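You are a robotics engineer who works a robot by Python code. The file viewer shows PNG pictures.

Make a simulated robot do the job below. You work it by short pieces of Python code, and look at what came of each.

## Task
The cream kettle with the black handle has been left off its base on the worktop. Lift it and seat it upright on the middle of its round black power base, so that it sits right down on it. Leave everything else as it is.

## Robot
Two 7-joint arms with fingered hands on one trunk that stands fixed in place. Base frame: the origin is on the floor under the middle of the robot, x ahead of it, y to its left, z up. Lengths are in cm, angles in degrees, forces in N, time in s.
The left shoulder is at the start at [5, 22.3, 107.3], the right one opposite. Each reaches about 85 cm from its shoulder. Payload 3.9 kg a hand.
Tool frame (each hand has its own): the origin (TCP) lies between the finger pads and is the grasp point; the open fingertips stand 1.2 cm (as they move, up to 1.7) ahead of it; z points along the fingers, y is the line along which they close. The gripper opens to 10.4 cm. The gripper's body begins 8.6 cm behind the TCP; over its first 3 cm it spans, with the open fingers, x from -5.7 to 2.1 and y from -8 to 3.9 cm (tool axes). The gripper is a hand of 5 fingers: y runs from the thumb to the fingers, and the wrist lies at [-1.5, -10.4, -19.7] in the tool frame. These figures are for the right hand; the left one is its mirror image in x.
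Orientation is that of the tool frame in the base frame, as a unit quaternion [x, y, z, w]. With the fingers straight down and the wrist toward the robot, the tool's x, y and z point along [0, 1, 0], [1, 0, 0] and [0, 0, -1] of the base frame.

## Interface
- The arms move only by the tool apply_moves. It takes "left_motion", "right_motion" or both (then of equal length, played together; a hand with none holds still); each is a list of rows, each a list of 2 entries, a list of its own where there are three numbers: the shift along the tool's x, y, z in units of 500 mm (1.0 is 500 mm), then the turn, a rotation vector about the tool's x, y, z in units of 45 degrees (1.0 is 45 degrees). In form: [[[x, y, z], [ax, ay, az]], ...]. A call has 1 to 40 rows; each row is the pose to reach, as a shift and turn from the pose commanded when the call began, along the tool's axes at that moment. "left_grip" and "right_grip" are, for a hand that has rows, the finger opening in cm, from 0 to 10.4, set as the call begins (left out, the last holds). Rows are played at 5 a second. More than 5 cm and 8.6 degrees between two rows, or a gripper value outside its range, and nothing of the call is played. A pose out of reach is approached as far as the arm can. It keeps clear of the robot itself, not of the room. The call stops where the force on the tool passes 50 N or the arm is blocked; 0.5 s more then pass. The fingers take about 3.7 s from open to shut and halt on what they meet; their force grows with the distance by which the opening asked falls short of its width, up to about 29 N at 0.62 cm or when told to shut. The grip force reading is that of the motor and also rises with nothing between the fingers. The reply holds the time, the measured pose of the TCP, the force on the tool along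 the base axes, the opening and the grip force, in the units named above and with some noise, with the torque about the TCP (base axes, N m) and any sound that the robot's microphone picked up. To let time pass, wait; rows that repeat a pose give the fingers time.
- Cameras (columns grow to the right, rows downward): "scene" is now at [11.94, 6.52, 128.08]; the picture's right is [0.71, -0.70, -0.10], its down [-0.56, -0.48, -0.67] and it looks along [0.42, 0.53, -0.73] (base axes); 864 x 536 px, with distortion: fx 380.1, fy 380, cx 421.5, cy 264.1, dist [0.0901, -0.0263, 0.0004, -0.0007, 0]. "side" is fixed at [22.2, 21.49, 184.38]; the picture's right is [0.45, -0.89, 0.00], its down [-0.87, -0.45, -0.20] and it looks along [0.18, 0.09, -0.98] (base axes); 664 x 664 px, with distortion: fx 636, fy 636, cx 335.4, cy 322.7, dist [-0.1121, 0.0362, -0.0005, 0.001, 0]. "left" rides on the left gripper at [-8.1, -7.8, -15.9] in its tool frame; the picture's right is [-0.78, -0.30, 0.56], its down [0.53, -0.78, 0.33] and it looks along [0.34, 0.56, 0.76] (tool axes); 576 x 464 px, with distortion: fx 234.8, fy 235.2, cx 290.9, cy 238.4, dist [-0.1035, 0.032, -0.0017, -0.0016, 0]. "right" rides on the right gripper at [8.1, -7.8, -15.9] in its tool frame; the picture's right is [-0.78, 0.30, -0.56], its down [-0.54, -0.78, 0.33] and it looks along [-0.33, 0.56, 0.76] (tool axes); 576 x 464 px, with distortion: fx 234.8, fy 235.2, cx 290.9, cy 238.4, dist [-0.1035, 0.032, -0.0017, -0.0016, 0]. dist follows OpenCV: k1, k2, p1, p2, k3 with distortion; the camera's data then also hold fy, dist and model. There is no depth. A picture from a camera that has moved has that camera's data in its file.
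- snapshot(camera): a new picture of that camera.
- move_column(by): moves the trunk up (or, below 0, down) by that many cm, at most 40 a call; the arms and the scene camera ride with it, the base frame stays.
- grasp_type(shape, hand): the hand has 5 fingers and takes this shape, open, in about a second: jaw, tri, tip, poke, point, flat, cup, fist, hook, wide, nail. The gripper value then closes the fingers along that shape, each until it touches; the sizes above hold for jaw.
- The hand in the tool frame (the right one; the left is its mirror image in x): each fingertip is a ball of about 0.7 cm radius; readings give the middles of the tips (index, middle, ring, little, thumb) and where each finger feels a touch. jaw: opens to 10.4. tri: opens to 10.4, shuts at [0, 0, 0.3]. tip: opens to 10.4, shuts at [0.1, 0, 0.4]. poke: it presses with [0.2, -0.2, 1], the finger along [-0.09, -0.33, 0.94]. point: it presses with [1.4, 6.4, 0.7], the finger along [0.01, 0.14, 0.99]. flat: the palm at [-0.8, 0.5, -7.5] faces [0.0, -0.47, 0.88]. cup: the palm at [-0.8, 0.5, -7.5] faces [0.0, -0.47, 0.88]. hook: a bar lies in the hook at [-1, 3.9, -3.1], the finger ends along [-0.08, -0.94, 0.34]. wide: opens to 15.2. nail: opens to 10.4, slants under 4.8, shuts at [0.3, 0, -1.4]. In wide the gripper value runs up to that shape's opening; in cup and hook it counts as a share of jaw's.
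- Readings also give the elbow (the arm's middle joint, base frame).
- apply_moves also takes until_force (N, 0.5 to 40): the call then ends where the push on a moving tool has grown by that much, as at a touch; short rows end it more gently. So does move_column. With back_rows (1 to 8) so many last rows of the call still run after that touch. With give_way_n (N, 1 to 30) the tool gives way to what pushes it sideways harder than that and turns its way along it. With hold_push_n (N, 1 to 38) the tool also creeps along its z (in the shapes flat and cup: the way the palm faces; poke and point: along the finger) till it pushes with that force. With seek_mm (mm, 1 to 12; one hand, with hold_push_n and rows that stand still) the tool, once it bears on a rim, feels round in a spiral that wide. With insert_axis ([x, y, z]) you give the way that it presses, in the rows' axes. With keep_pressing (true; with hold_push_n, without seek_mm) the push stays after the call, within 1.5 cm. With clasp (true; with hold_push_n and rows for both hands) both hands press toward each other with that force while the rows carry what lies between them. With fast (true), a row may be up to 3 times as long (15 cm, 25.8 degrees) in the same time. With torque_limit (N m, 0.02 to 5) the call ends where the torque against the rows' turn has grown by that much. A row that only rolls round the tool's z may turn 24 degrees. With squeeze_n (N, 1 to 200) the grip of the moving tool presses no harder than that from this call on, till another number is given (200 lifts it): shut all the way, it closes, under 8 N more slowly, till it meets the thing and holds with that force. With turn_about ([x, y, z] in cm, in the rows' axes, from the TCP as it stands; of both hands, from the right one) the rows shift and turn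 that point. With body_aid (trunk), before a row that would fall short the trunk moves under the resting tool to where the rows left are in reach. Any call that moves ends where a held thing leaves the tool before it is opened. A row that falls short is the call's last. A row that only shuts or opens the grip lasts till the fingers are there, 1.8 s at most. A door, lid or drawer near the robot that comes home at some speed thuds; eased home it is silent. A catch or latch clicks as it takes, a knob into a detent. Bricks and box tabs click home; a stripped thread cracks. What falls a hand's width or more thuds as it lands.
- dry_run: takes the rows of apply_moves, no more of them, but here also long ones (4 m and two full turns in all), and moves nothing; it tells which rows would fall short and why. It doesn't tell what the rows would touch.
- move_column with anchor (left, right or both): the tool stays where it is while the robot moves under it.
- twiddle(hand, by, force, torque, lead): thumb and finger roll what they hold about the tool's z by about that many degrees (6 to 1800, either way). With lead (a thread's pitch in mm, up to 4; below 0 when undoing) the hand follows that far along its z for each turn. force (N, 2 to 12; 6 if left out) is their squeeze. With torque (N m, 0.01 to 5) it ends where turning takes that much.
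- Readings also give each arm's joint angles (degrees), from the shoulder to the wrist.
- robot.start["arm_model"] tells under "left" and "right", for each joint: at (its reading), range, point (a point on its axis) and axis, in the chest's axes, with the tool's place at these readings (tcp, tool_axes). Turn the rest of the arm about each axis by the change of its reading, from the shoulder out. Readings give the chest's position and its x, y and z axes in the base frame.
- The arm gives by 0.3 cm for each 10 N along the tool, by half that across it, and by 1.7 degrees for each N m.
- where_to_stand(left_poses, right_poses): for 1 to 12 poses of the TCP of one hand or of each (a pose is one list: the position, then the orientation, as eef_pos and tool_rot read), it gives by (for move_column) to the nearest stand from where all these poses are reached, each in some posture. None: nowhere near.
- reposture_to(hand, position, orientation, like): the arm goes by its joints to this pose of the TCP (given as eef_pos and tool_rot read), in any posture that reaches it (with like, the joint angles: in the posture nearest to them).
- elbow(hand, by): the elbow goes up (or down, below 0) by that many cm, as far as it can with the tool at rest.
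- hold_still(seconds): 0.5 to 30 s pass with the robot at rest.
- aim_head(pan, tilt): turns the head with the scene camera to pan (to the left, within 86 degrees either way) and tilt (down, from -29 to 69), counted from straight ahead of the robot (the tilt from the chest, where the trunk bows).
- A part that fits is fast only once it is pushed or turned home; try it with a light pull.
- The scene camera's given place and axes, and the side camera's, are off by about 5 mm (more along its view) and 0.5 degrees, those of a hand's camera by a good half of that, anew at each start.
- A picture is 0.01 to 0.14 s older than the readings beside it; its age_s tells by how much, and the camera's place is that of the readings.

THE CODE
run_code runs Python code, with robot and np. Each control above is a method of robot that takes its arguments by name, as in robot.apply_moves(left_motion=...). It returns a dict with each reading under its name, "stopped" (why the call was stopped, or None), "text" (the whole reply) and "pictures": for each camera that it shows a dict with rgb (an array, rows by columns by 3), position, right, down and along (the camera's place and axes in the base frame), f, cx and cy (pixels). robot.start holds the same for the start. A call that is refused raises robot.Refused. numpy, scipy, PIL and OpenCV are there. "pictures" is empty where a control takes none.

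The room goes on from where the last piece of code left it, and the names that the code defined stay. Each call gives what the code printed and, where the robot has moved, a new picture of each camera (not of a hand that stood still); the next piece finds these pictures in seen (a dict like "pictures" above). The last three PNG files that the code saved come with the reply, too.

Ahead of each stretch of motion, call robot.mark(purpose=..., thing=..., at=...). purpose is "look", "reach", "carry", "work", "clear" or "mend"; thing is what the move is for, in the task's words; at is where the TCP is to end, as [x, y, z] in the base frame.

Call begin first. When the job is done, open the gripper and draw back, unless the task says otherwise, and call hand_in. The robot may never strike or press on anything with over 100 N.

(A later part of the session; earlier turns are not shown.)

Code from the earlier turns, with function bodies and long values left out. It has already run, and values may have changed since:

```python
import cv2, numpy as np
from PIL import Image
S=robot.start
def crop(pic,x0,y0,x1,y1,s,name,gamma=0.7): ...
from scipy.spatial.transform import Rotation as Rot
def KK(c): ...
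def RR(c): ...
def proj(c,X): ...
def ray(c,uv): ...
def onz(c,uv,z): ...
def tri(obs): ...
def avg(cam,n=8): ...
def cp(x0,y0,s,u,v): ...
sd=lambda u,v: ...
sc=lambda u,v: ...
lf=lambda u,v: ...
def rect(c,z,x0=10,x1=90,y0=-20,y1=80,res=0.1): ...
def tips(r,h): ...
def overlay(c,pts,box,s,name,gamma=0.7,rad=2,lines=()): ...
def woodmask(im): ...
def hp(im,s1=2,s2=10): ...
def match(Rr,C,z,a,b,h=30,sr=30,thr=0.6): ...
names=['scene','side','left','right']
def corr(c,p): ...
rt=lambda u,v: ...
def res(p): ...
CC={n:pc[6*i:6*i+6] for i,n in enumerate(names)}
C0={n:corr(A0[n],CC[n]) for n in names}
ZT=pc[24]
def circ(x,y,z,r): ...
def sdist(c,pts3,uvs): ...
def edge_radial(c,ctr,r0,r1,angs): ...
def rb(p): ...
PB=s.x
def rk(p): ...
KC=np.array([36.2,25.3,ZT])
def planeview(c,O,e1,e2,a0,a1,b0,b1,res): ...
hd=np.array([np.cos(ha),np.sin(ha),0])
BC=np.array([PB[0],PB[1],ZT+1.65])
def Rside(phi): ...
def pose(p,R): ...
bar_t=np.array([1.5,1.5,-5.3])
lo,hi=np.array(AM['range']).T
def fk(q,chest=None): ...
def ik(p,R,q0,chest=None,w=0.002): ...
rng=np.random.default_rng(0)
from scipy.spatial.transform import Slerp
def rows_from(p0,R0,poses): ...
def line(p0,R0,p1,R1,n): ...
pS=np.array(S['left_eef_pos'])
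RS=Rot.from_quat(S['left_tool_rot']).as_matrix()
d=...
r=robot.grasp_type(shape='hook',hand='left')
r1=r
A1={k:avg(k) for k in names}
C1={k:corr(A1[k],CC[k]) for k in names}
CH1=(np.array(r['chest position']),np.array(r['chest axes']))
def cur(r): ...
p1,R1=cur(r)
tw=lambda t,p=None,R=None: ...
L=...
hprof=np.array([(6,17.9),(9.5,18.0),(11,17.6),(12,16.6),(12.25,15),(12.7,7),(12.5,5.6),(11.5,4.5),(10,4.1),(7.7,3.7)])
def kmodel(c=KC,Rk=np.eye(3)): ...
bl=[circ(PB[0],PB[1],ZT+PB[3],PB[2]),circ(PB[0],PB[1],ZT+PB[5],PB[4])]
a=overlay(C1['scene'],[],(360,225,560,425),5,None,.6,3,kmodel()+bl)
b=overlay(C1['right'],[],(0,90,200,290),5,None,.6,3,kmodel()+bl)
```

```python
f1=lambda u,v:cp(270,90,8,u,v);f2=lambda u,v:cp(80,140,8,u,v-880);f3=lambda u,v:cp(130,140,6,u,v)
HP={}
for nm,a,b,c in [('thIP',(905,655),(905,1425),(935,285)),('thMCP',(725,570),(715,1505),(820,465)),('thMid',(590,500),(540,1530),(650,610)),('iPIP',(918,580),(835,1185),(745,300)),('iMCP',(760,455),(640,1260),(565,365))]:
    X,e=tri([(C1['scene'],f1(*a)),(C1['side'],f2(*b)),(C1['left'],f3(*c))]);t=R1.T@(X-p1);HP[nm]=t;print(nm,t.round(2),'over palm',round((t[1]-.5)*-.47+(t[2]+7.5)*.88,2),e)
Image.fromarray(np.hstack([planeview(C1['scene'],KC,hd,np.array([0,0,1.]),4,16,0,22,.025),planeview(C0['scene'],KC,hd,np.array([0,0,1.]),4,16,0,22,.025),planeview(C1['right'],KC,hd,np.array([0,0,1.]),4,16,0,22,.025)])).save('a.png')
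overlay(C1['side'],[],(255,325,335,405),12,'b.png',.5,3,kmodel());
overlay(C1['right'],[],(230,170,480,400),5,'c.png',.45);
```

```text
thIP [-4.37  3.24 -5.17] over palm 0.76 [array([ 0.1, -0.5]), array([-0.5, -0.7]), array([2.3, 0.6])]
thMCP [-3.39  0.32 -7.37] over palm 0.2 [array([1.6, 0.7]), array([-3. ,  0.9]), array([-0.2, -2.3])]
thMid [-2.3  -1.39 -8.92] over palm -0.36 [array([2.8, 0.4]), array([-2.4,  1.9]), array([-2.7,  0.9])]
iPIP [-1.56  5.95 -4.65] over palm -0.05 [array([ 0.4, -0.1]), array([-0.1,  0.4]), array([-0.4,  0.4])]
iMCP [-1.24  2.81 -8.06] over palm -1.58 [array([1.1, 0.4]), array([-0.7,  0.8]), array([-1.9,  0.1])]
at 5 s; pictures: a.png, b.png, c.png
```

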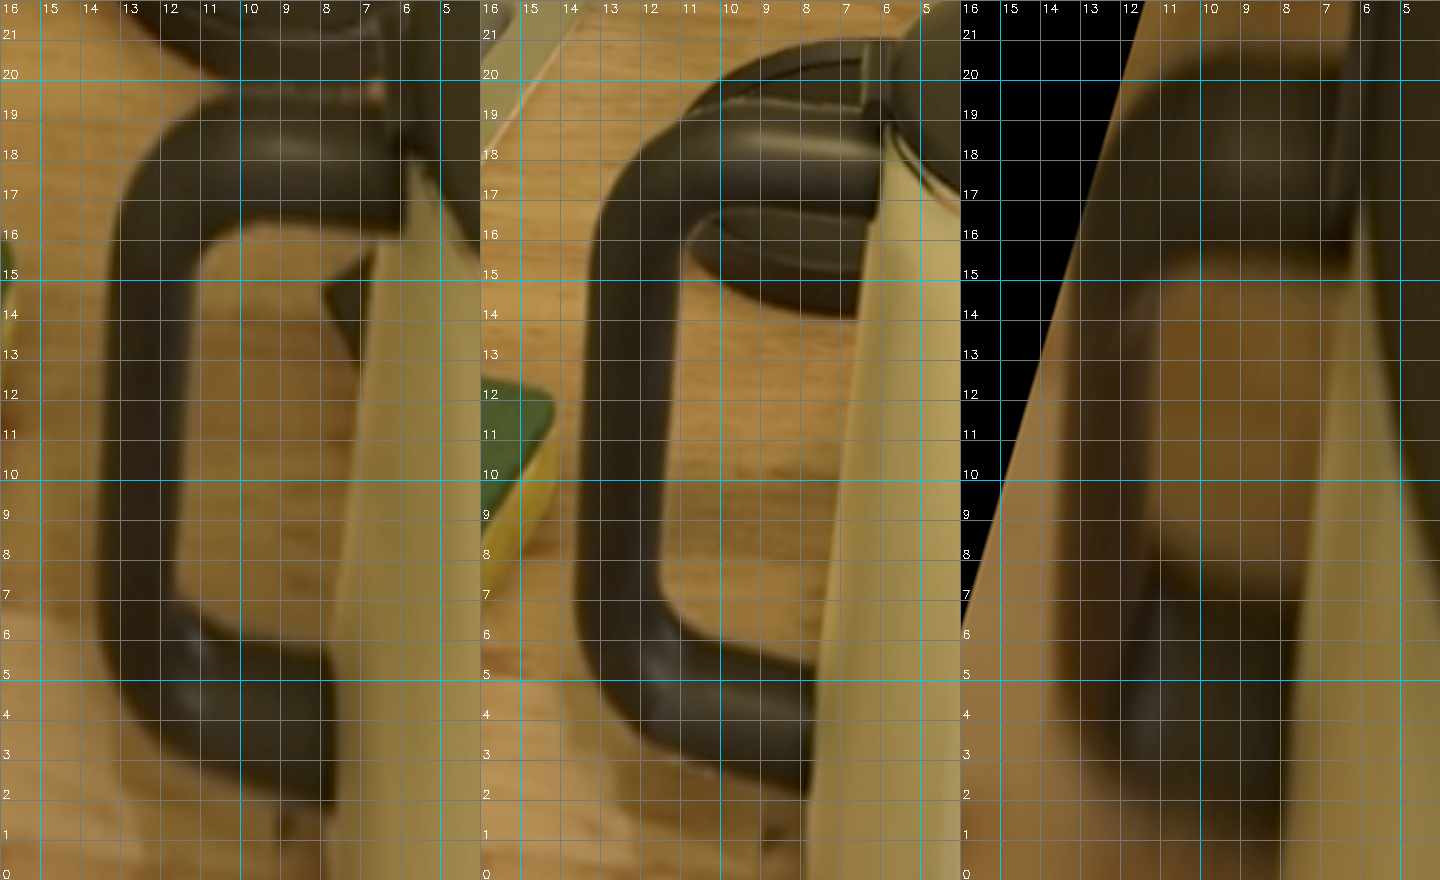

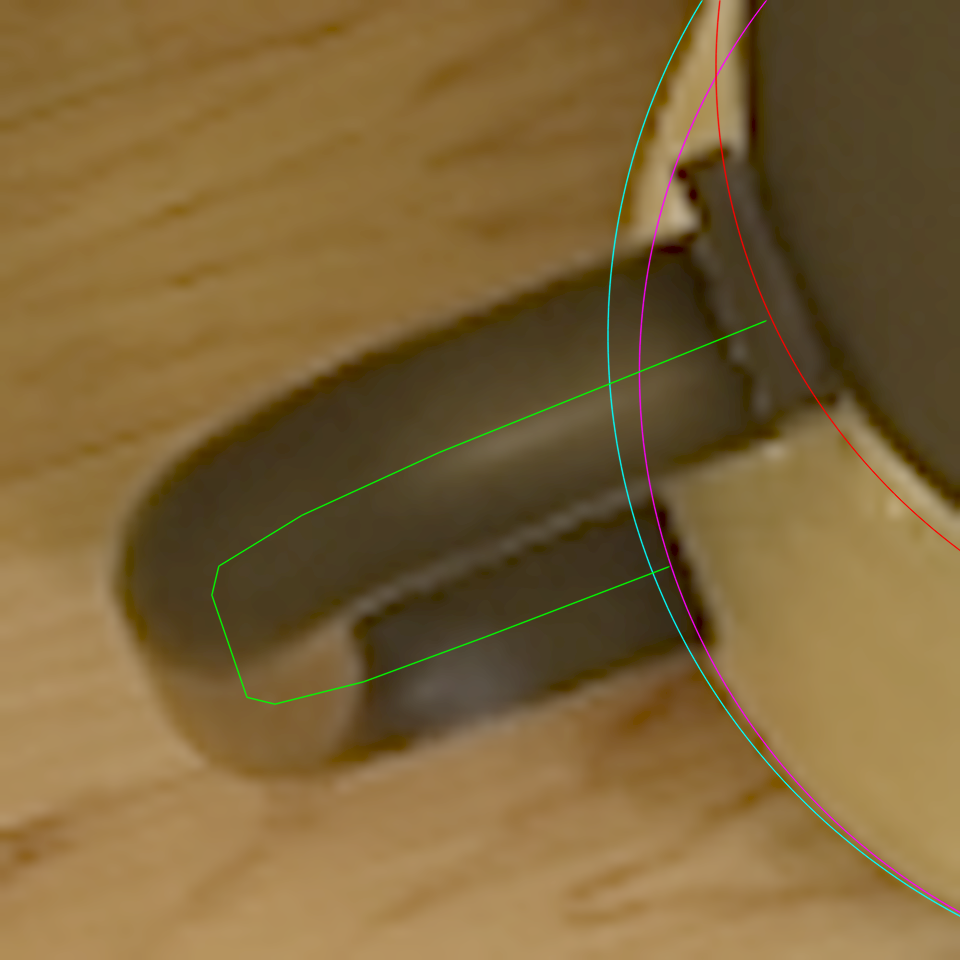

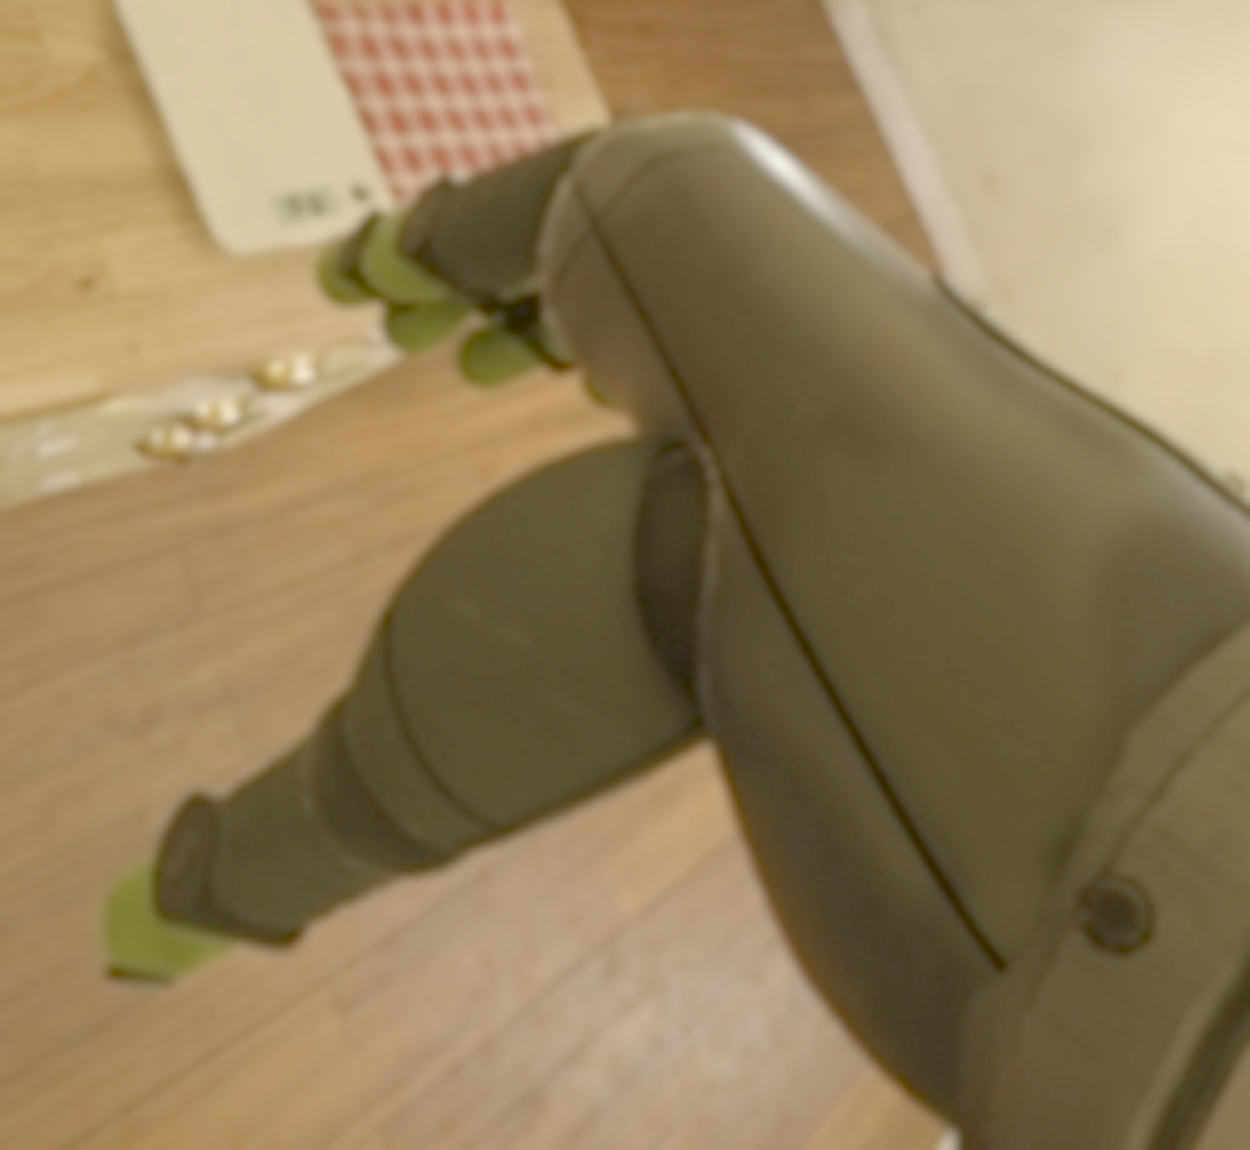

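```python
def seg(a,b,ra,rb=None,n=8):
    rb=ra if rb is None else rb;t=np.linspace(0,1,n)[:,None];return np.c_[np.array(a)*(1-t)+np.array(b)*t,ra*(1-t)+rb*t]
ft=np.array(r1['left_fingertips']);hand={}
for i,nm in enumerate(['index','middle','ring','little']):
    dip=ft[i]+np.array([-.1,.94,-.34])*1.9;pip=dip+[0,.8,-2.3];mcp=np.array([ft[i][0]*.9,2.8,-7.9])+(ft[i]-ft[0])*[0,.6,.3]
    hand[nm]=np.vstack([seg(ft[i],dip,.72,.8),seg(dip,pip,.8),seg(pip,mcp,.85)])
hand['thumb']=np.vstack([seg(ft[4],HP['thIP'],.8,.95),seg(HP['thIP'],HP['thMCP'],.95,1.1),seg(HP['thMCP'],HP['thMid'],1.2,1.7)])
hand['palm']=np.vstack([seg([x,2.8,-8],[x,-3,-11.1],1.5) for x in np.linspace(-.5,4.3,6)])
hand['wrist']=seg([1.5,-4,-13],[1.5,-10.4,-19.7],3.8,5.5);hand['cam']=seg([-8.1,-7.8,-15.9],[-8.8,-9,-17.5],2.2)
hp3=np.vstack([seg(np.r_[a,0],np.r_[b,0],0,n=12)[:,:2] for a,b in zip(hprof[:-1],hprof[1:])]);hp3=hp3[:,:1]*hd+hp3[:,1:]*np.array([0,0,1.])
def clear(p,R,c=KC,Rk=np.eye(3)):
    o={}
    for nm,h in hand.items():
        W=(p+h[:,:3]@R.T-c)@Rk
        dh=(np.linalg.norm(W[:,None]-hp3[None],axis=2).min(1)-1.15-h[:,3]).min()
        zz=np.clip(W[:,2],0,21);rr=np.hypot(W[:,0],W[:,1])-(7.9-(zz-2.9)*1.9/16.6)
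        db=(np.hypot(np.maximum(rr,0),W[:,2]-zz)-h[:,3]).min();o[nm]=(round(float(dh),1),round(float(db),1))
    return o
psi=8;RG=Rside(-40.5-psi);pG=KC+12.3*hd+[0,0,14.55]-RG@[0,1.7,-5.05]
print(pG,clear(pG,RG))
app=RG@np.array([0,.66,-.75])
for d in [1,2,3,4,5,6,8]: print(d,clear(pG+app*d,RG))
pPre=pG+app*7.5
def bez(Ps,t):
    Ps=[np.array(x,float) for x in Ps]
    while len(Ps)>1: Ps=[a*(1-t)+b*t for a,b in zip(Ps[:-1],Ps[1:])]
    return Ps[0]
ease=lambda t:(lambda u:u*u*(3-2*u))(float(np.clip(t,0,1)))
sl=Slerp([0,1],Rot.from_matrix([R1,RG]));N=22
path=[(bez([p1,p1+[-3,0,-2],pPre+app*7,pPre],ease(i/N)),sl(ease(i/(N-2))).as_matrix()) for i in range(1,N+1)]
q=np.array(r1['left_joint angles'])
for p,R in path:
    q,e=ik(p,R,q,CH1);c=clear(p,R);print(p.round(1),min(min(v) for v in c.values()),q.round(0),round(e,2),fk(q,CH1)[2][[3,5]].round(0).tolist())
full=path+line(pPre,RG,pG,RG,4)+line(pG,RG,pG+[0,0,5],RG,3)+line(pG+[0,0,5],RG,pG+BC-KC+[0,0,3],RG,8)
print(robot.dry_run(left_motion=rows_from(p1,R1,full))['text'])
```

```text
[ 28.92001314  28.37953052 105.53862415] {'index': (0.8, 1.5), 'middle': (0.8, 0.7), 'ring': (0.7, 0.8), 'little': (0.7, 2.1), 'thumb': (0.1, 4.8), 'palm': (0.3, 6.6), 'wrist': (4.8, 10.9), 'cam': (12.5, 17.7)}
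1 {'index': (1.4, 2.2), 'middle': (1.8, 1.5), 'ring': (1.6, 1.6), 'little': (0.5, 2.8), 'thumb': (0.8, 5.6), 'palm': (1.3, 7.3), 'wrist': (5.0, 11.4), 'cam': (12.7, 18.1)}
2 {'index': (1.7, 3.1), 'middle': (2.4, 2.4), 'ring': (2.0, 2.4), 'little': (0.6, 3.6), 'thumb': (1.6, 6.5), 'palm': (2.2, 8.1), 'wrist': (5.4, 11.9), 'cam': (12.9, 18.5)}
3 {'index': (2.0, 3.9), 'middle': (2.6, 3.2), 'ring': (2.2, 3.3), 'little': (1.1, 4.4), 'thumb': (2.5, 7.4), 'palm': (3.2, 8.9), 'wrist': (5.8, 12.5), 'cam': (13.2, 18.9)}
4 {'index': (2.5, 4.8), 'middle': (3.0, 4.1), 'ring': (2.6, 4.2), 'little': (1.8, 5.2), 'thumb': (3.4, 8.3), 'palm': (4.2, 9.7), 'wrist': (6.3, 13.1), 'cam': (13.5, 19.4)}
5 {'index': (3.1, 5.6), 'middle': (3.5, 5.0), 'ring': (3.2, 5.0), 'little': (2.6, 6.0), 'thumb': (4.3, 9.2), 'palm': (5.1, 10.5), 'wrist': (6.9, 13.7), 'cam': (13.9, 20.0)}
6 {'index': (3.9, 6.5), 'middle': (4.2, 5.9), 'ring': (3.9, 5.9), 'little': (3.4, 6.9), 'thumb': (5.3, 10.1), 'palm': (6.1, 11.4), 'wrist': (7.5, 14.3), 'cam': (14.3, 20.5)}
8 {'index': (5.6, 8.4), 'middle': (5.7, 7.8), 'ring': (5.5, 7.8), 'little': (5.3, 8.7), 'thumb': (7.2, 12.0), 'palm': (8.1, 13.1), 'wrist': (8.9, 15.7), 'cam': (15.3, 21.7)}
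[ 34.9  52.1 113.9] 16.8 [ 59. 108. -54. 109.  98. -56.   5.] 0.0 [[-6.0, 54.0, 132.0], [24.0, 54.0, 134.0]]
[ 34.7  52.1 113.8] 17.0 [ 59. 109. -55. 109. 100. -54.   5.] 0.0 [[-6.0, 54.0, 132.0], [24.0, 54.0, 133.0]]
[ 34.5  52.1 113.6] 17.2 [ 60. 110. -57. 109. 103. -52.   4.] 0.0 [[-7.0, 54.0, 132.0], [23.0, 55.0, 133.0]]
[ 34.2  51.9 113.3] 17.5 [ 62. 112. -61. 109. 107. -49.   3.] 0.0 [[-8.0, 54.0, 132.0], [22.0, 56.0, 132.0]]
[ 33.8  51.7 112.9] 17.8 [ 64. 113. -65. 109. 112. -46.   2.] 0.0 [[-9.0, 53.0, 132.0], [21.0, 57.0, 131.0]]
[ 33.3  51.3 112.5] 18.0 [ 66. 115. -70. 109. 118. -42.   0.] 0.0 [[-10.0, 53.0, 132.0], [20.0, 57.0, 129.0]]
[ 32.8  50.7 111.9] 18.1 [ 70. 116. -76. 110. 124. -39.  -2.] 0.0 [[-11.0, 53.0, 131.0], [19.0, 58.0, 128.0]]
[ 32.3  49.9 111.2] 18.1 [ 74. 118. -82. 110. 130. -36.  -5.] 0.0 [[-12.0, 52.0, 130.0], [17.0, 58.0, 126.0]]
[ 31.8  49.  110.5] 17.5 [ 79. 120. -90. 112. 136. -33.  -8.] 0.0 [[-13.0, 52.0, 129.0], [16.0, 58.0, 123.0]]
[ 31.3  47.9 109.7] 16.4 [ 85. 122. -98. 113. 141. -30. -11.] 0.0 [[-14.0, 51.0, 127.0], [14.0, 58.0, 121.0]]
[ 30.8  46.6 109. ] 15.2 [  92.  124. -106.  115.  146.  -28.  -14.] 0.0 [[-16.0, 51.0, 125.0], [13.0, 57.0, 118.0]]
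[ 30.3  45.3 108.2] 13.9 [  98.  127. -113.  117.  150.  -26.  -16.] 0.0 [[-17.0, 50.0, 123.0], [12.0, 56.0, 116.0]]
[ 30.   43.9 107.6] 12.5 [ 104.  130. -120.  119.  153.  -25.  -18.] 0.0 [[-18.0, 49.0, 120.0], [11.0, 54.0, 113.0]]
[ 29.6  42.5 107. ] 11.2 [ 110.  134. -127.  120.  155.  -23.  -19.] 0.0 [[-19.0, 47.0, 118.0], [10.0, 52.0, 111.0]]
[ 29.4  41.1 106.5] 9.9 [ 114.  138. -132.  122.  156.  -22.  -20.] 0.0 [[-20.0, 46.0, 115.0], [9.0, 51.0, 109.0]]
[ 29.2  39.9 106.1] 8.7 [ 117.  142. -136.  123.  157.  -22.  -21.] 0.0 [[-20.0, 44.0, 113.0], [9.0, 49.0, 107.0]]
[ 29.   38.7 105.8] 7.7 [ 120.  145. -139.  124.  158.  -21.  -22.] 0.0 [[-21.0, 42.0, 112.0], [8.0, 47.0, 106.0]]
[ 29.   37.7 105.7] 6.8 [ 121.  147. -142.  125.  161.  -20.  -25.] 0.0 [[-21.0, 41.0, 111.0], [8.0, 46.0, 105.0]]
[ 28.9  37.  105.6] 5.9 [ 122.  147. -144.  126.  164.  -19.  -28.] 0.41 [[-21.0, 41.0, 111.0], [8.0, 45.0, 105.0]]
[ 28.9  36.4 105.5] 5.3 [ 122.  147. -145.  127.  164.  -18.  -28.] 0.7 [[-21.0, 41.0, 111.0], [8.0, 45.0, 105.0]]
[ 28.9  36.  105.5] 4.9 [ 122.  147. -145.  127.  164.  -17.  -28.] 0.77 [[-21.0, 41.0, 111.0], [9.0, 44.0, 105.0]]
[ 28.9  35.9 105.5] 4.8 [ 122.  147. -145.  128.  164.  -17.  -28.] 0.79 [[-21.0, 41.0, 111.0], [9.0, 44.0, 105.0]]
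left hand would fall short: row 19, 20, 21, 22, 23, 24, 25, 26, 27, 28, 29 (row 19: joint 2, 5 at its end (1 is at the shoulder); short by 0.4 cm and 1.0 degrees; another posture of the arm reaches the last pose; with body_aid the robot looks for a place from which the rows are in reach)
left fingertips at the last pose, as now bent (base frame): [[42.6, 57.2, 111.1], [43.3, 57.0, 109.2], [42.8, 57.0, 107.4], [41.3, 57.5, 105.5], [41.9, 60.2, 115.2]]
at 5 s; pictures: scene, side
```

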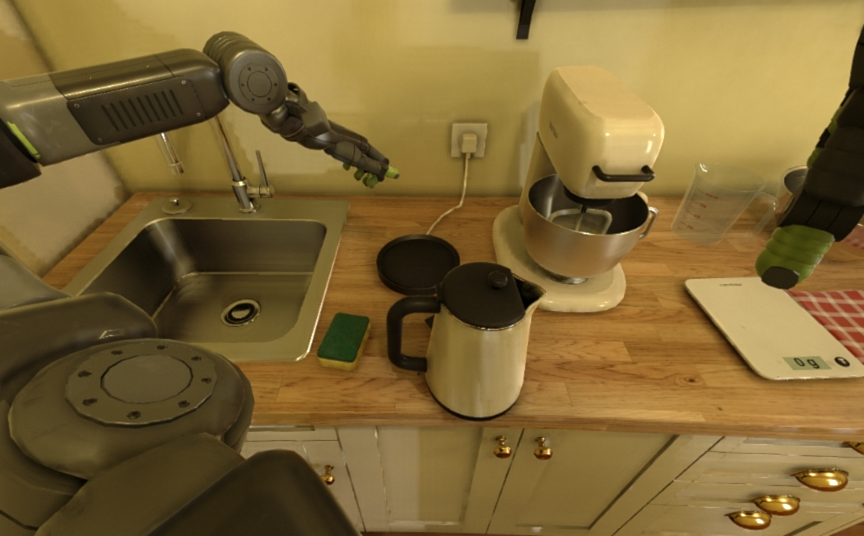

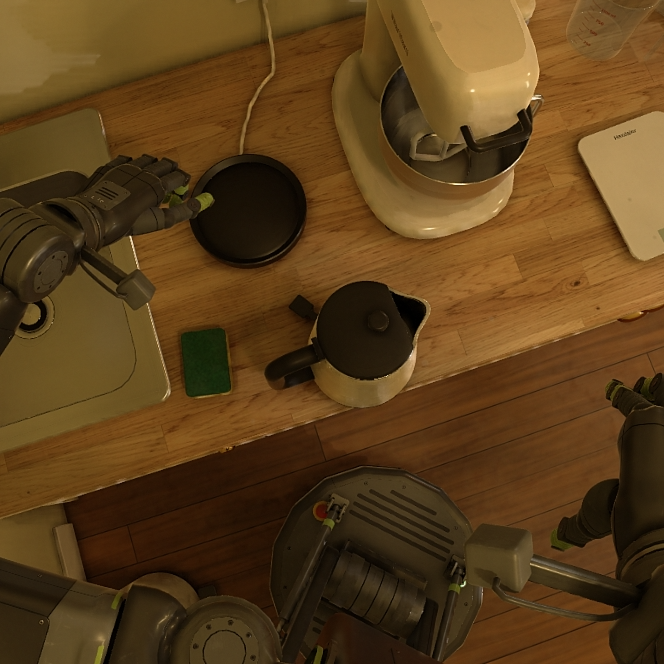

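```python
q1=np.array(r1['left_joint angles']);pPre=pG+app*9
def Rz(a): return Rot.from_euler('z',a,degrees=True).as_matrix()
def rest(yaw):
    RD=Rz(yaw)@RG;pD=BC+Rz(yaw)@(pG-KC)
    return line(pPre,RG,pG,RG,4)+line(pG,RG,pG+[0,0,5],RG,2)+line(pG+[0,0,5],RG,pD+[0,0,3],RD,8)+line(pD+[0,0,3],RD,pD,RD,1)+line(pD,RD,pD+Rz(yaw)@app*10,RD,3)
sols=[]
for k in range(60):
    q,e=ik(pPre,RG,np.clip(q1+rng.normal(0,55,7),lo,hi),CH1)
    if e<.1: sols.append(q)
sols.sort(key=lambda q:np.linalg.norm(q-q1))
for q0 in sols[:26]:
    q=q0;mg=[];ez=[];er=0
    for p,R in rest(20):
        q,e=ik(p,R,q,CH1);mg.append(np.minimum(q-lo,hi-q));ez.append(fk(q,CH1)[2][3][2]);er=max(er,e)
    pp=np.array([fk(q1+(q0-q1)*t,CH1)[0] for t in np.linspace(0,1,15)])
    print(q0.round(0),int(np.linalg.norm(q0-q1)),'len',int(np.linalg.norm(np.diff(pp,axis=0),axis=1).sum()),'margin',np.min(mg,0).round(0),'elbow z',int(min(ez)),round(er,1),'end',q.round(0))
```

```text
[  42.  104. -110.  125.   83.   63.   71.] 150 len 27 margin [106.  40.  34.   0.  53.  48.  79.] elbow z 126 0.3 end [ 44. 103. -98.  95.  93.  53.  93.]
[  46.  105. -113.  125.   82.   62.   71.] 150 len 27 margin [110.  40.  30.   0.  54.  48.  79.] elbow z 126 0.3 end [  49.  103. -101.   95.   93.   52.   93.]
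[  50.  105. -116.  125.   81.   61.   71.] 150 len 27 margin [113.  40.  27.   0.  54.  49.  79.] elbow z 126 0.3 end [  52.  103. -104.   95.   92.   51.   93.]
[  53.  106. -119.  125.   81.   60.   72.] 150 len 27 margin [110.  39.  24.   0.  54.  49.  79.] elbow z 125 0.3 end [  55.  103. -106.   95.   91.   50.   93.]
[ 27. 103. -98. 125.  84.  67.  71.] 151 len 28 margin [92. 40. 48.  0. 52. 47. 79.] elbow z 126 0.3 end [ 30. 102. -87.  95.  96.  57.  93.]
[ 21. 103. -93. 125.  85.  69.  70.] 152 len 28 margin [86. 40. 54.  0. 52. 46. 79.] elbow z 126 0.3 end [ 23. 103. -82.  95.  97.  58.  93.]
[ 14. 103. -86. 125.  86.  70.  70.] 154 len 29 margin [79. 40. 61.  0. 51. 45. 78.] elbow z 126 0.3 end [ 16. 103. -76.  95.  99.  60.  94.]
[  8. 103. -82. 125.  87.  72.  70.] 155 len 29 margin [74. 39. 65.  0. 51. 44. 78.] elbow z 126 0.3 end [ 11. 103. -73.  95. 100.  61.  94.]
[  83.  114. -139.  126.   73.   47.   75.] 155 len 25 margin [83. 34.  0.  0. 55. 53. 79.] elbow z 125 0.3 end [  78.  106. -122.   95.   85.   44.   93.]
[  88.  117. -142.  125.   69.   43.   77.] 157 len 24 margin [79. 31.  0.  0. 55. 53. 79.] elbow z 124 0.3 end [  78.  106. -122.   95.   85.   44.   93.]
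[  3. 104. -78. 125.  87.  73.  70.] 158 len 29 margin [68. 39. 70.  0. 50. 43. 78.] elbow z 126 0.3 end [  5. 104. -69.  95. 101.  62.  94.]
[  0. 104. -76. 125.  88.  74.  70.] 159 len 29 margin [66. 38. 72.  0. 50. 42. 78.] elbow z 126 0.3 end [  3. 104. -67.  95. 101.  63.  94.]
[ -4. 104. -72. 125.  88.  75.  70.] 161 len 29 margin [62. 38. 76.  0. 49. 41. 77.] elbow z 126 0.3 end [ -1. 104. -64.  95. 102.  64.  95.]
[ 101.  126. -146.  125.   57.   32.   86.] 163 len 25 margin [76. 29.  0.  0. 55. 53. 79.] elbow z 123 0.3 end [  78.  106. -122.   95.   85.   44.   93.]
[ 103.  128. -146.  126.   54.   30.   89.] 165 len 25 margin [76. 29.  0.  0. 55. 53. 79.] elbow z 123 0.3 end [  78.  106. -122.   95.   85.   44.   93.]
[ 107.  131. -147.  126.   47.   27.   95.] 170 len 26 margin [76. 29.  0.  0. 55. 53. 79.] elbow z 123 0.3 end [  78.  106. -122.   95.   85.   44.   93.]
[-41.  13.  44. 125. 116. -37.  13.] 171 len 56 margin [ 19.  30.  94.   0.  51.  79. 113.] elbow z 99 0.3 end [-18.  30.  53.  95. 103. -36.  26.]
[-47.  19.  41. 125. 125. -30.   6.] 172 len 55 margin [  8.  39. 101.   0.  37.  88. 148.] elbow z 104 0.3 end [-31.  39.  46.  95. 127. -22.  13.]
[ 108.  132. -147.  126.   45.   26.   97.] 172 len 27 margin [76. 29.  0.  0. 55. 53. 79.] elbow z 123 0.3 end [  78.  106. -122.   95.   85.   44.   93.]
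[-23. 106. -57. 125.  91.  81.  70.] 172 len 30 margin [43. 34. 91.  0. 47. 36. 76.] elbow z 127 0.3 end [-19. 107. -53.  95. 106.  70.  96.]
[-34.   7.  49. 125. 107. -47.  19.] 172 len 57 margin [ 28.  19.  90.   0.  60.  69. 121.] elbow z 96 0.3 end [-12.  26.  57.  95.  95. -43.  28.]
[-33.   6.  50. 125. 106. -49.  19.] 173 len 57 margin [ 29.  17.  90.   0.  61.  68. 122.] elbow z 95 0.3 end [-11.  25.  57.  95.  94. -44.  28.]
[ 108.  133. -147.  125.   43.   25.   98.] 173 len 27 margin [76. 29.  0.  0. 55. 53. 79.] elbow z 123 0.3 end [  78.  106. -122.   95.   85.   44.   93.]
[-51.  23.  39. 125. 136. -25.  -3.] 174 len 55 margin [  7.  44. 103.   0.  23.  93. 165.] elbow z 106 0.3 end [-36.  42.  44.  95. 140. -19.   3.]
[-52.  24.  39. 125. 139. -25.  -6.] 175 len 55 margin [  7.  45. 103.   0.  20.  94. 163.] elbow z 106 0.3 end [-37.  43.  44.  95. 143. -18.   1.]
[-23.  -2.  57. 125.  98. -62.  23.] 177 len 58 margin [ 40.   6.  84.   0.  68.  54. 129.] elbow z 93 0.3 end [ -2.  21.  63.  95.  86. -54.  28.]
at 5 s; pictures: none, as the robot has not moved
```

```python
psi=13;RG=Rside(-40.5-psi);pG=KC+12.3*hd+[0,0,14.55]-RG@[0,1.65,-5.05];app=RG@np.array([0,.70,-.714]);pPre=pG+app*7
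print(pG,pPre,[clear(pG+app*d,RG) for d in (0,1,2)])
qP,e=ik(pPre,RG,np.array([42,104,-108,125,83,63,71.]),CH1);print(qP,e)
for t in np.linspace(0,1,13):
    p,R,pts=fk(q1+(qP-q1)*t,CH1);c=clear(p,R);low=min((p+h[:,:3]@R.T)[:,2].min()-h[:,3].max() for h in hand.values())
    print(p.round(1),min(min(v) for v in c.values()),round(low,1),pts[[3,5]].round(0).tolist())
q=qP
for p,R in rest(20): q,e=ik(p,R,q,CH1);print(p.round(1),q.round(0),round(e,2))
```

```text
[ 28.52449788  28.24727625 105.53862415] [ 29.49047221  35.17958449 105.53862415] [{'index': (0.8, 1.3), 'middle': (0.8, 0.5), 'ring': (0.7, 0.7), 'little': (0.7, 2.0), 'thumb': (0.1, 4.5), 'palm': (0.3, 6.5), 'wrist': (4.7, 11.1), 'cam': (12.5, 17.9)}, {'index': (1.3, 2.0), 'middle': (1.8, 1.2), 'ring': (1.7, 1.4), 'little': (0.6, 2.6), 'thumb': (0.8, 5.3), 'palm': (1.3, 7.1), 'wrist': (5.0, 11.5), 'cam': (12.6, 18.3)}, {'index': (1.8, 2.7), 'middle': (2.6, 2.0), 'ring': (2.2, 2.1), 'little': (0.8, 3.3), 'thumb': (1.6, 6.1), 'palm': (2.3, 7.8), 'wrist': (5.3, 11.9), 'cam': (12.8, 18.6)}]
[  41.39849108  102.83042725 -107.29834956  125.39374168   79.48633957
   60.07309312   72.47907495] 0.0005873807586999627
[ 34.9  52.1 114. ] 16.7 114.2 [[-6.0, 54.0, 132.0], [24.0, 54.0, 134.0]]
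[ 36.6  50.8 111.7] 15.8 112.0 [[-5.0, 54.0, 132.0], [25.0, 53.0, 130.0]]
[ 37.9  49.3 109.5] 15.0 109.8 [[-5.0, 54.0, 131.0], [25.0, 53.0, 127.0]]
[ 38.8  47.7 107.5] 14.0 107.7 [[-5.0, 54.0, 131.0], [25.0, 52.0, 124.0]]
[ 39.3  45.9 105.8] 12.8 105.8 [[-5.0, 54.0, 131.0], [24.0, 52.0, 121.0]]
[ 39.3  44.1 104.4] 11.4 104.1 [[-4.0, 55.0, 131.0], [23.0, 51.0, 118.0]]
[ 38.9  42.3 103.4] 10.2 102.5 [[-4.0, 55.0, 131.0], [22.0, 50.0, 115.0]]
[ 38.1  40.5 102.8] 9.5 101.1 [[-4.0, 55.0, 131.0], [20.0, 49.0, 113.0]]
[ 36.9  38.8 102.6] 8.1 100.0 [[-4.0, 55.0, 130.0], [18.0, 49.0, 111.0]]
[ 35.4  37.4 102.8] 6.8 99.4 [[-3.0, 55.0, 130.0], [16.0, 48.0, 108.0]]
[ 33.7  36.3 103.4] 5.9 99.1 [[-3.0, 55.0, 130.0], [14.0, 47.0, 107.0]]
[ 31.7  35.6 104.3] 5.7 99.1 [[-3.0, 55.0, 130.0], [12.0, 46.0, 105.0]]
[ 29.5  35.2 105.5] 4.6 98.5 [[-3.0, 55.0, 130.0], [9.0, 45.0, 104.0]]
[ 29.2  33.4 105.5] [  41.  102. -108.  128.   81.   60.   68.] 0.0
[ 29.   31.7 105.5] [  41.  100. -109.  130.   83.   61.   64.] 0.0
[ 28.8  30.  105.5] [  41.   99. -110.  133.   85.   62.   59.] 0.0
[ 28.5  28.2 105.5] [  40.   97. -110.  135.   87.   63.   55.] 0.0
[ 28.5  28.2 108. ] [  41.  101. -108.  139.   88.   60.   55.] 0.0
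[ 28.5  28.2 110.5] [  42.  106. -106.  142.   89.   56.   56.] 0.0
[ 30.   31.1 110.5] [  43.  107. -104.  139.   90.   55.   60.] 0.0
[ 31.4  33.9 110.5] [  44.  108. -102.  136.   92.   54.   63.] 0.0
[ 32.9  36.7 110.4] [  46.  108. -101.  132.   94.   53.   66.] 0.0
[ 34.3  39.5 110.4] [ 46. 108. -99. 128.  95.  52.  69.] 0.0
[ 35.8  42.4 110.3] [ 47. 107. -98. 124.  97.  50.  71.] 0.0
[ 37.2  45.2 110.3] [ 48. 107. -97. 120.  98.  49.  73.] 0.0
[ 38.7  48.  110.2] [ 49. 105. -95. 116. 100.  47.  75.] 0.0
[ 40.1  50.8 110.2] [ 50. 104. -94. 111. 101.  46.  77.] 0.0
[ 40.1  50.8 107.2] [ 48. 100. -97. 108. 100.  50.  77.] 0.0
[ 39.4  54.1 107.2] [ 47. 101. -97. 102.  94.  50.  85.] 0.0
[ 38.7  57.4 107.2] [ 47. 101. -97.  96.  89.  51.  93.] 0.0
[ 38.   60.6 107.2] [ 46. 101. -97.  89.  84.  52. 101.] 0.0
at 5 s; pictures: none, as the robot has not moved
```

```python
robot.mark(purpose="reach",thing="cream kettle's black handle",at=[float(v) for v in pPre])
ps=pose(pPre,RG)
r=robot.reposture_to(hand='left',position=ps[:3],orientation=ps[3:],like=[float(v) for v in qP])
def show(r): print('\n'.join(l for l in r['text'].split('\n') if not l.startswith(('right_','head','trunk'))),'\nstopped:',r['stopped'])
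show(r)
def look(n=4,cams=('scene','side','left','right')): return {k:corr(avg(k,n),CC[k]) for k in cams}
C2=look();p,R=cur(r);print(clear(p,R))
hl=[p+hand[k][:,:3]@R.T for k in ['index','middle','ring','little','thumb']]
overlay(C2['scene'],tips(r,'left'),(280,230,560,430),5,'a.png',.55,3,hl+kmodel());overlay(C2['side'],tips(r,'left'),(170,260,450,460),5,'b.png',.55,3,hl+kmodel());
```

```text
clock: 9.0
left_eef_pos: [29.38, 35.21, 105.52]
left_tool_rot: [0.318, 0.632, -0.32, 0.63]
left_wrist_force: [0.0, -0.8, -0.2]
left_wrist_torque: [0.01, 0.02, 0.01]
left_grip_width: 3.98
left_finger_force: 0.0
left_shape: hook
left_fingertips: [[-0.82, 3.39, -1.58], [1.03, 3.66, -0.99], [2.8, 3.17, -1.59], [4.69, 2.11, -3.03], [-4.8, 4.84, -4.17]]
left_joint angles: [38.1, 103.2, -104.3, 125.8, 79.8, 60.3, 72.6]
left_elbow: [-2.86, 54.5, 130.14]
chest position: [-3.05, 0.22, 125.96]
chest axes: [[1.0, 0.0, -0.0012], [0.0, 1.0, -0.0022], [0.0012, 0.0022, 1.0]] 
stopped: None
{'index': (4.9, 6.9), 'middle': (5.2, 6.2), 'ring': (4.9, 6.3), 'little': (4.5, 7.2), 'thumb': (6.2, 10.4), 'palm': (7.1, 11.7), 'wrist': (8.0, 14.7), 'cam': (14.6, 20.9)}
at 9 s; pictures: scene, left, side, a.png, b.png
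```

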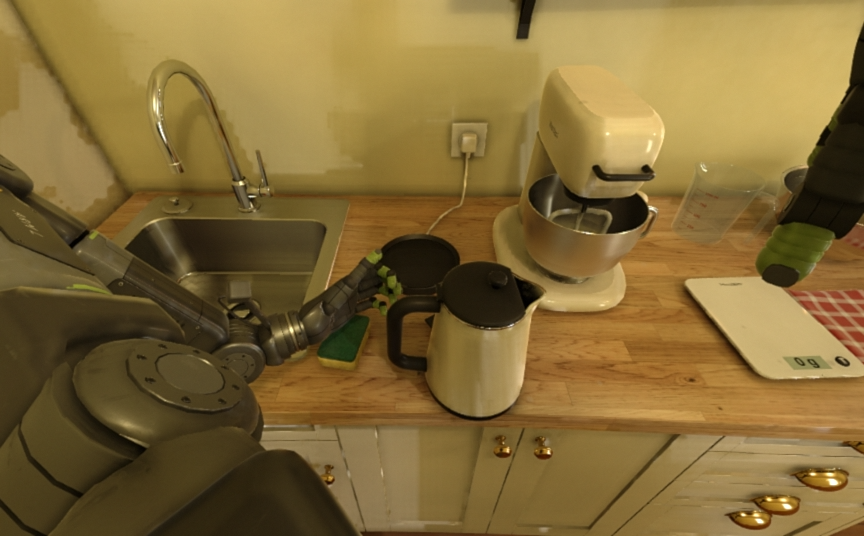

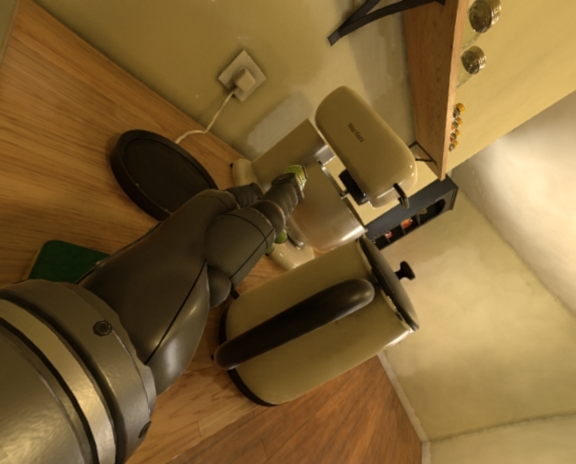

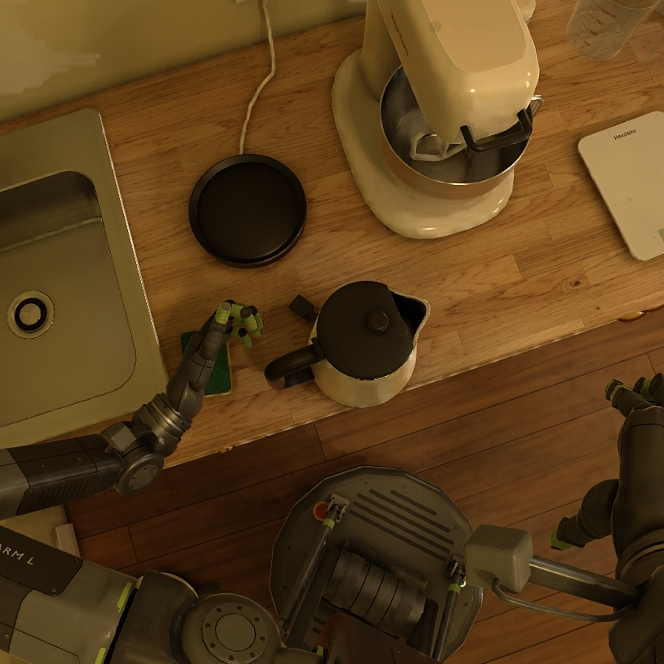

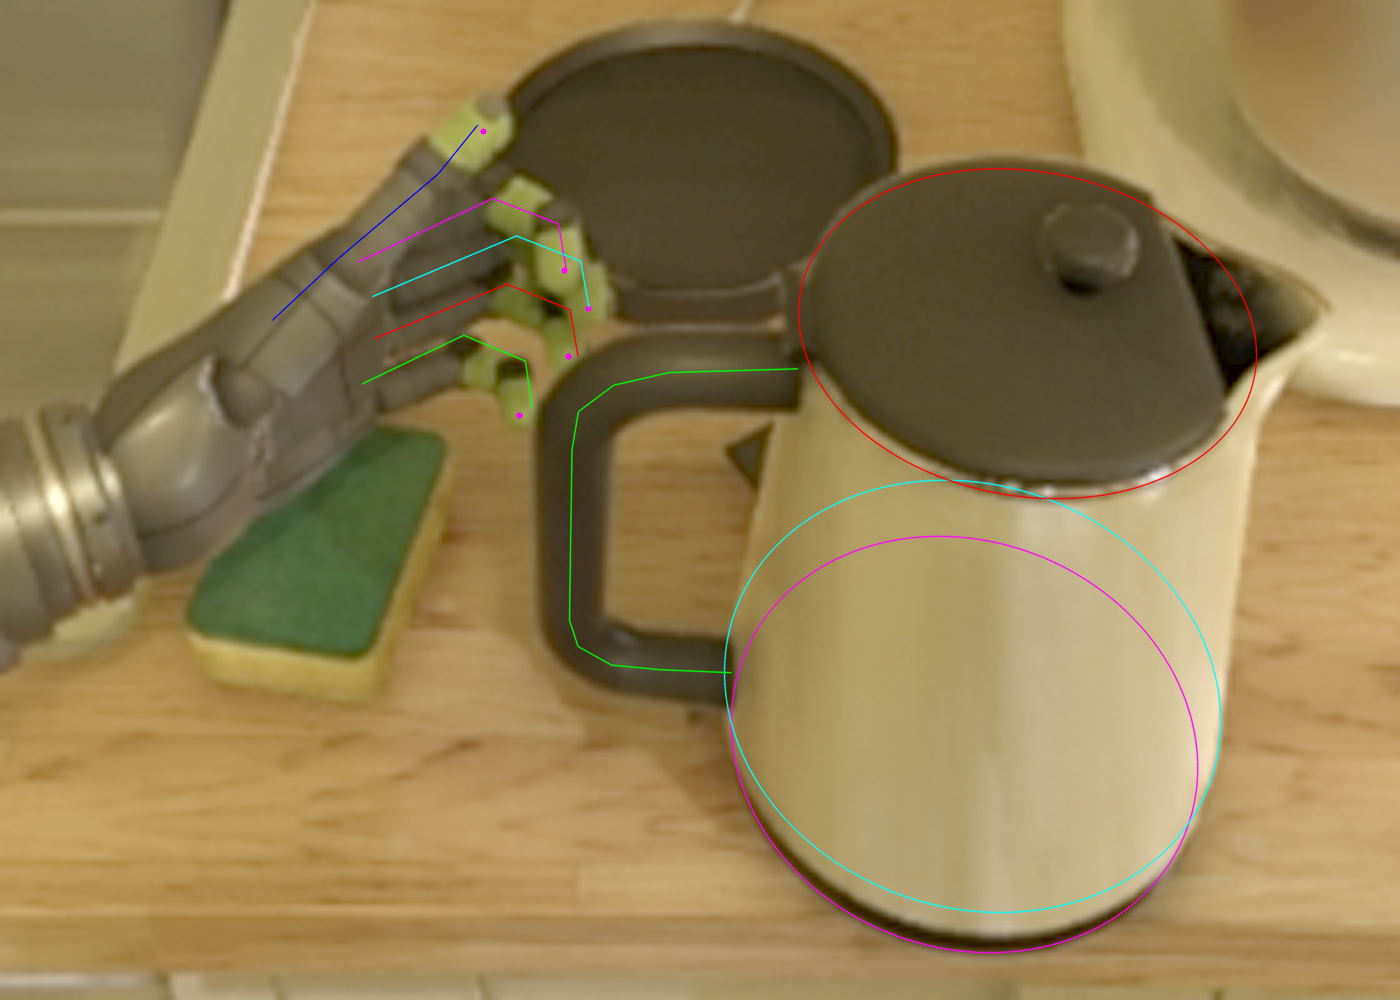

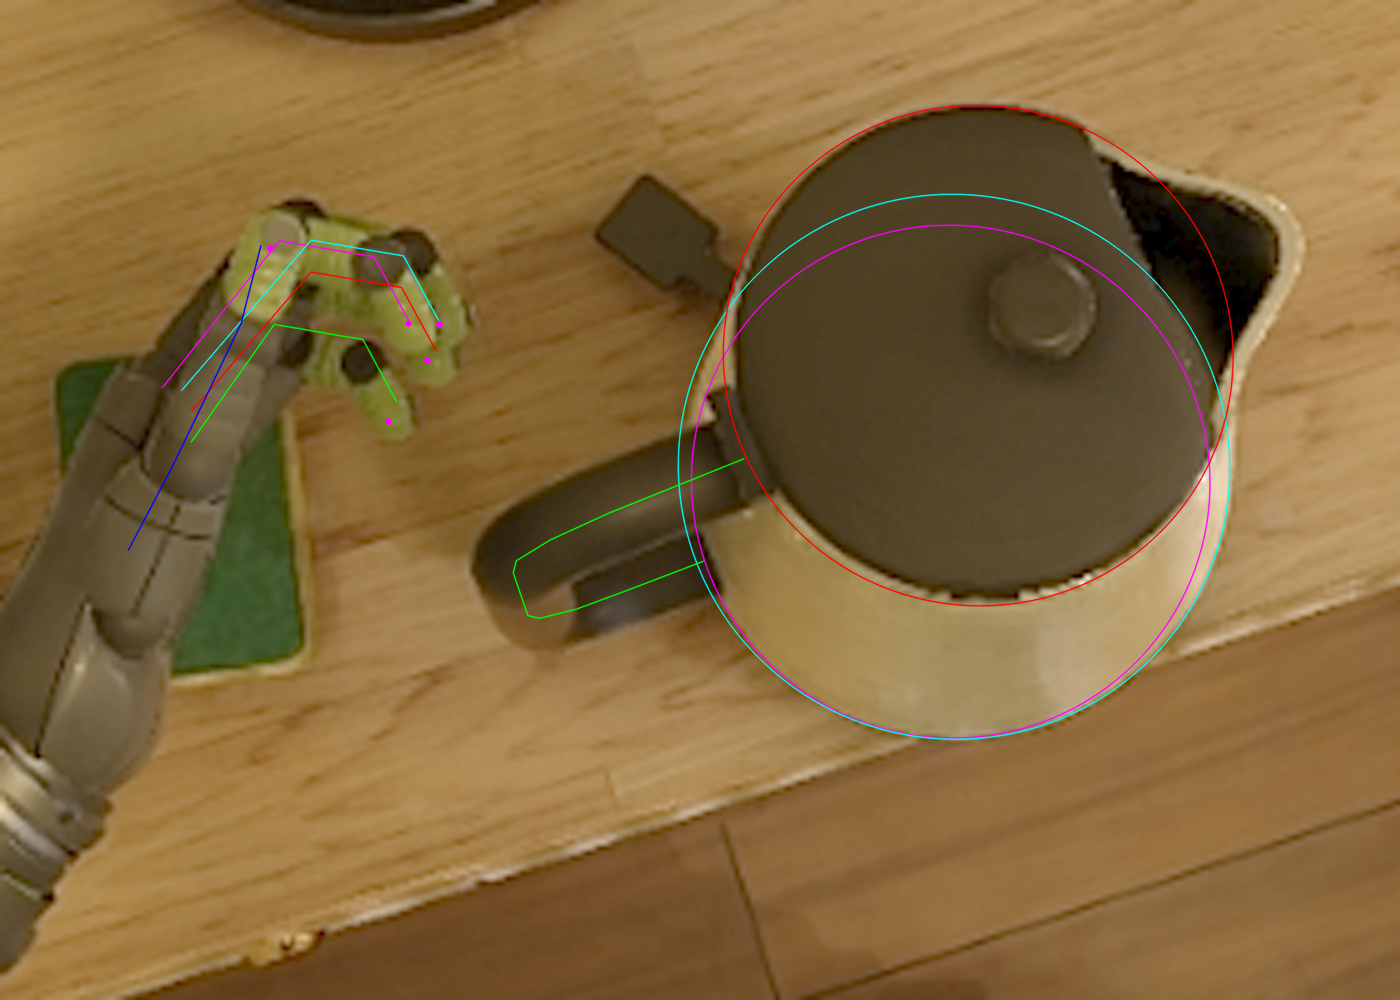

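```python
ft=np.array(r['left_fingertips'])
for i,nm in enumerate(['index','middle','ring','little']):
    dip=ft[i]+np.array([-.1,.94,-.34])*1.9;pip=dip+[0,.8,-2.3];mcp=np.array([ft[i][0]*.9,2.8,-7.9])+(ft[i]-ft[0])*[0,.6,.3]
    hand[nm]=np.vstack([seg(ft[i],dip,.7,.8),seg(dip,pip,.8),seg(pip,mcp,.85)])
pc_,Rc_=cur(r)
pG=KC+12.3*hd+[0,0,14.6]-RG@[0,1.55,-5.05]
N=10;path=[(bez([pc_,pG+RG@[0,2.6,-.7],pG],ease(i/N)),RG) for i in range(1,N+1)]
for p,R in path: print(p.round(2),{k:min(v) for k,v in clear(p,R).items()})
print(robot.dry_run(left_motion=rows_from(pc_,Rc_,path+rest(20)[4:]))['text'])
overlay(C2['left'],tips(r,'left'),(100,110,440,420),4,'a.png',.55,3,kmodel()+bl);
```

```text
[ 29.43  34.94 105.52] {'index': 4.7, 'middle': 4.9, 'ring': 4.5, 'little': 4.0, 'thumb': 5.9, 'palm': 6.8, 'wrist': 7.8, 'cam': 14.4}
[ 29.54  34.24 105.53] {'index': 4.3, 'middle': 4.5, 'ring': 4.1, 'little': 3.4, 'thumb': 5.2, 'palm': 6.1, 'wrist': 7.2, 'cam': 13.9}
[ 29.65  33.26 105.55] {'index': 3.7, 'middle': 4.1, 'ring': 3.6, 'little': 2.7, 'thumb': 4.3, 'palm': 5.1, 'wrist': 6.4, 'cam': 13.3}
[ 29.69  32.17 105.56] {'index': 3.2, 'middle': 3.3, 'ring': 3.1, 'little': 1.9, 'thumb': 3.2, 'palm': 4.0, 'wrist': 5.7, 'cam': 12.8}
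[ 29.64  31.09 105.57] {'index': 2.7, 'middle': 2.3, 'ring': 2.7, 'little': 1.3, 'thumb': 2.2, 'palm': 3.0, 'wrist': 5.0, 'cam': 12.4}
[ 29.46  30.12 105.58] {'index': 2.1, 'middle': 1.6, 'ring': 1.9, 'little': 0.9, 'thumb': 1.4, 'palm': 2.1, 'wrist': 4.7, 'cam': 12.2}
[ 29.21  29.34 105.59] {'index': 1.5, 'middle': 1.0, 'ring': 1.4, 'little': 0.6, 'thumb': 0.8, 'palm': 1.3, 'wrist': 4.5, 'cam': 12.2}
[ 28.93  28.77 105.59] {'index': 1.2, 'middle': 0.7, 'ring': 1.2, 'little': 0.5, 'thumb': 0.4, 'palm': 0.8, 'wrist': 4.5, 'cam': 12.3}
[ 28.7   28.43 105.59] {'index': 1.0, 'middle': 0.6, 'ring': 0.8, 'little': 0.5, 'thumb': 0.2, 'palm': 0.5, 'wrist': 4.6, 'cam': 12.4}
[ 28.6   28.31 105.59] {'index': 0.9, 'middle': 0.6, 'ring': 0.7, 'little': 0.5, 'thumb': 0.2, 'palm': 0.4, 'wrist': 4.7, 'cam': 12.5}
every row is in reach
left fingertips at the last pose, as now bent (base frame): [[38.6, 64.3, 108.1], [39.3, 64.3, 106.2], [38.5, 64.2, 104.5], [36.8, 64.1, 102.6], [37.3, 67.0, 112.2]]
at 9 s; pictures: scene, side, a.png
```

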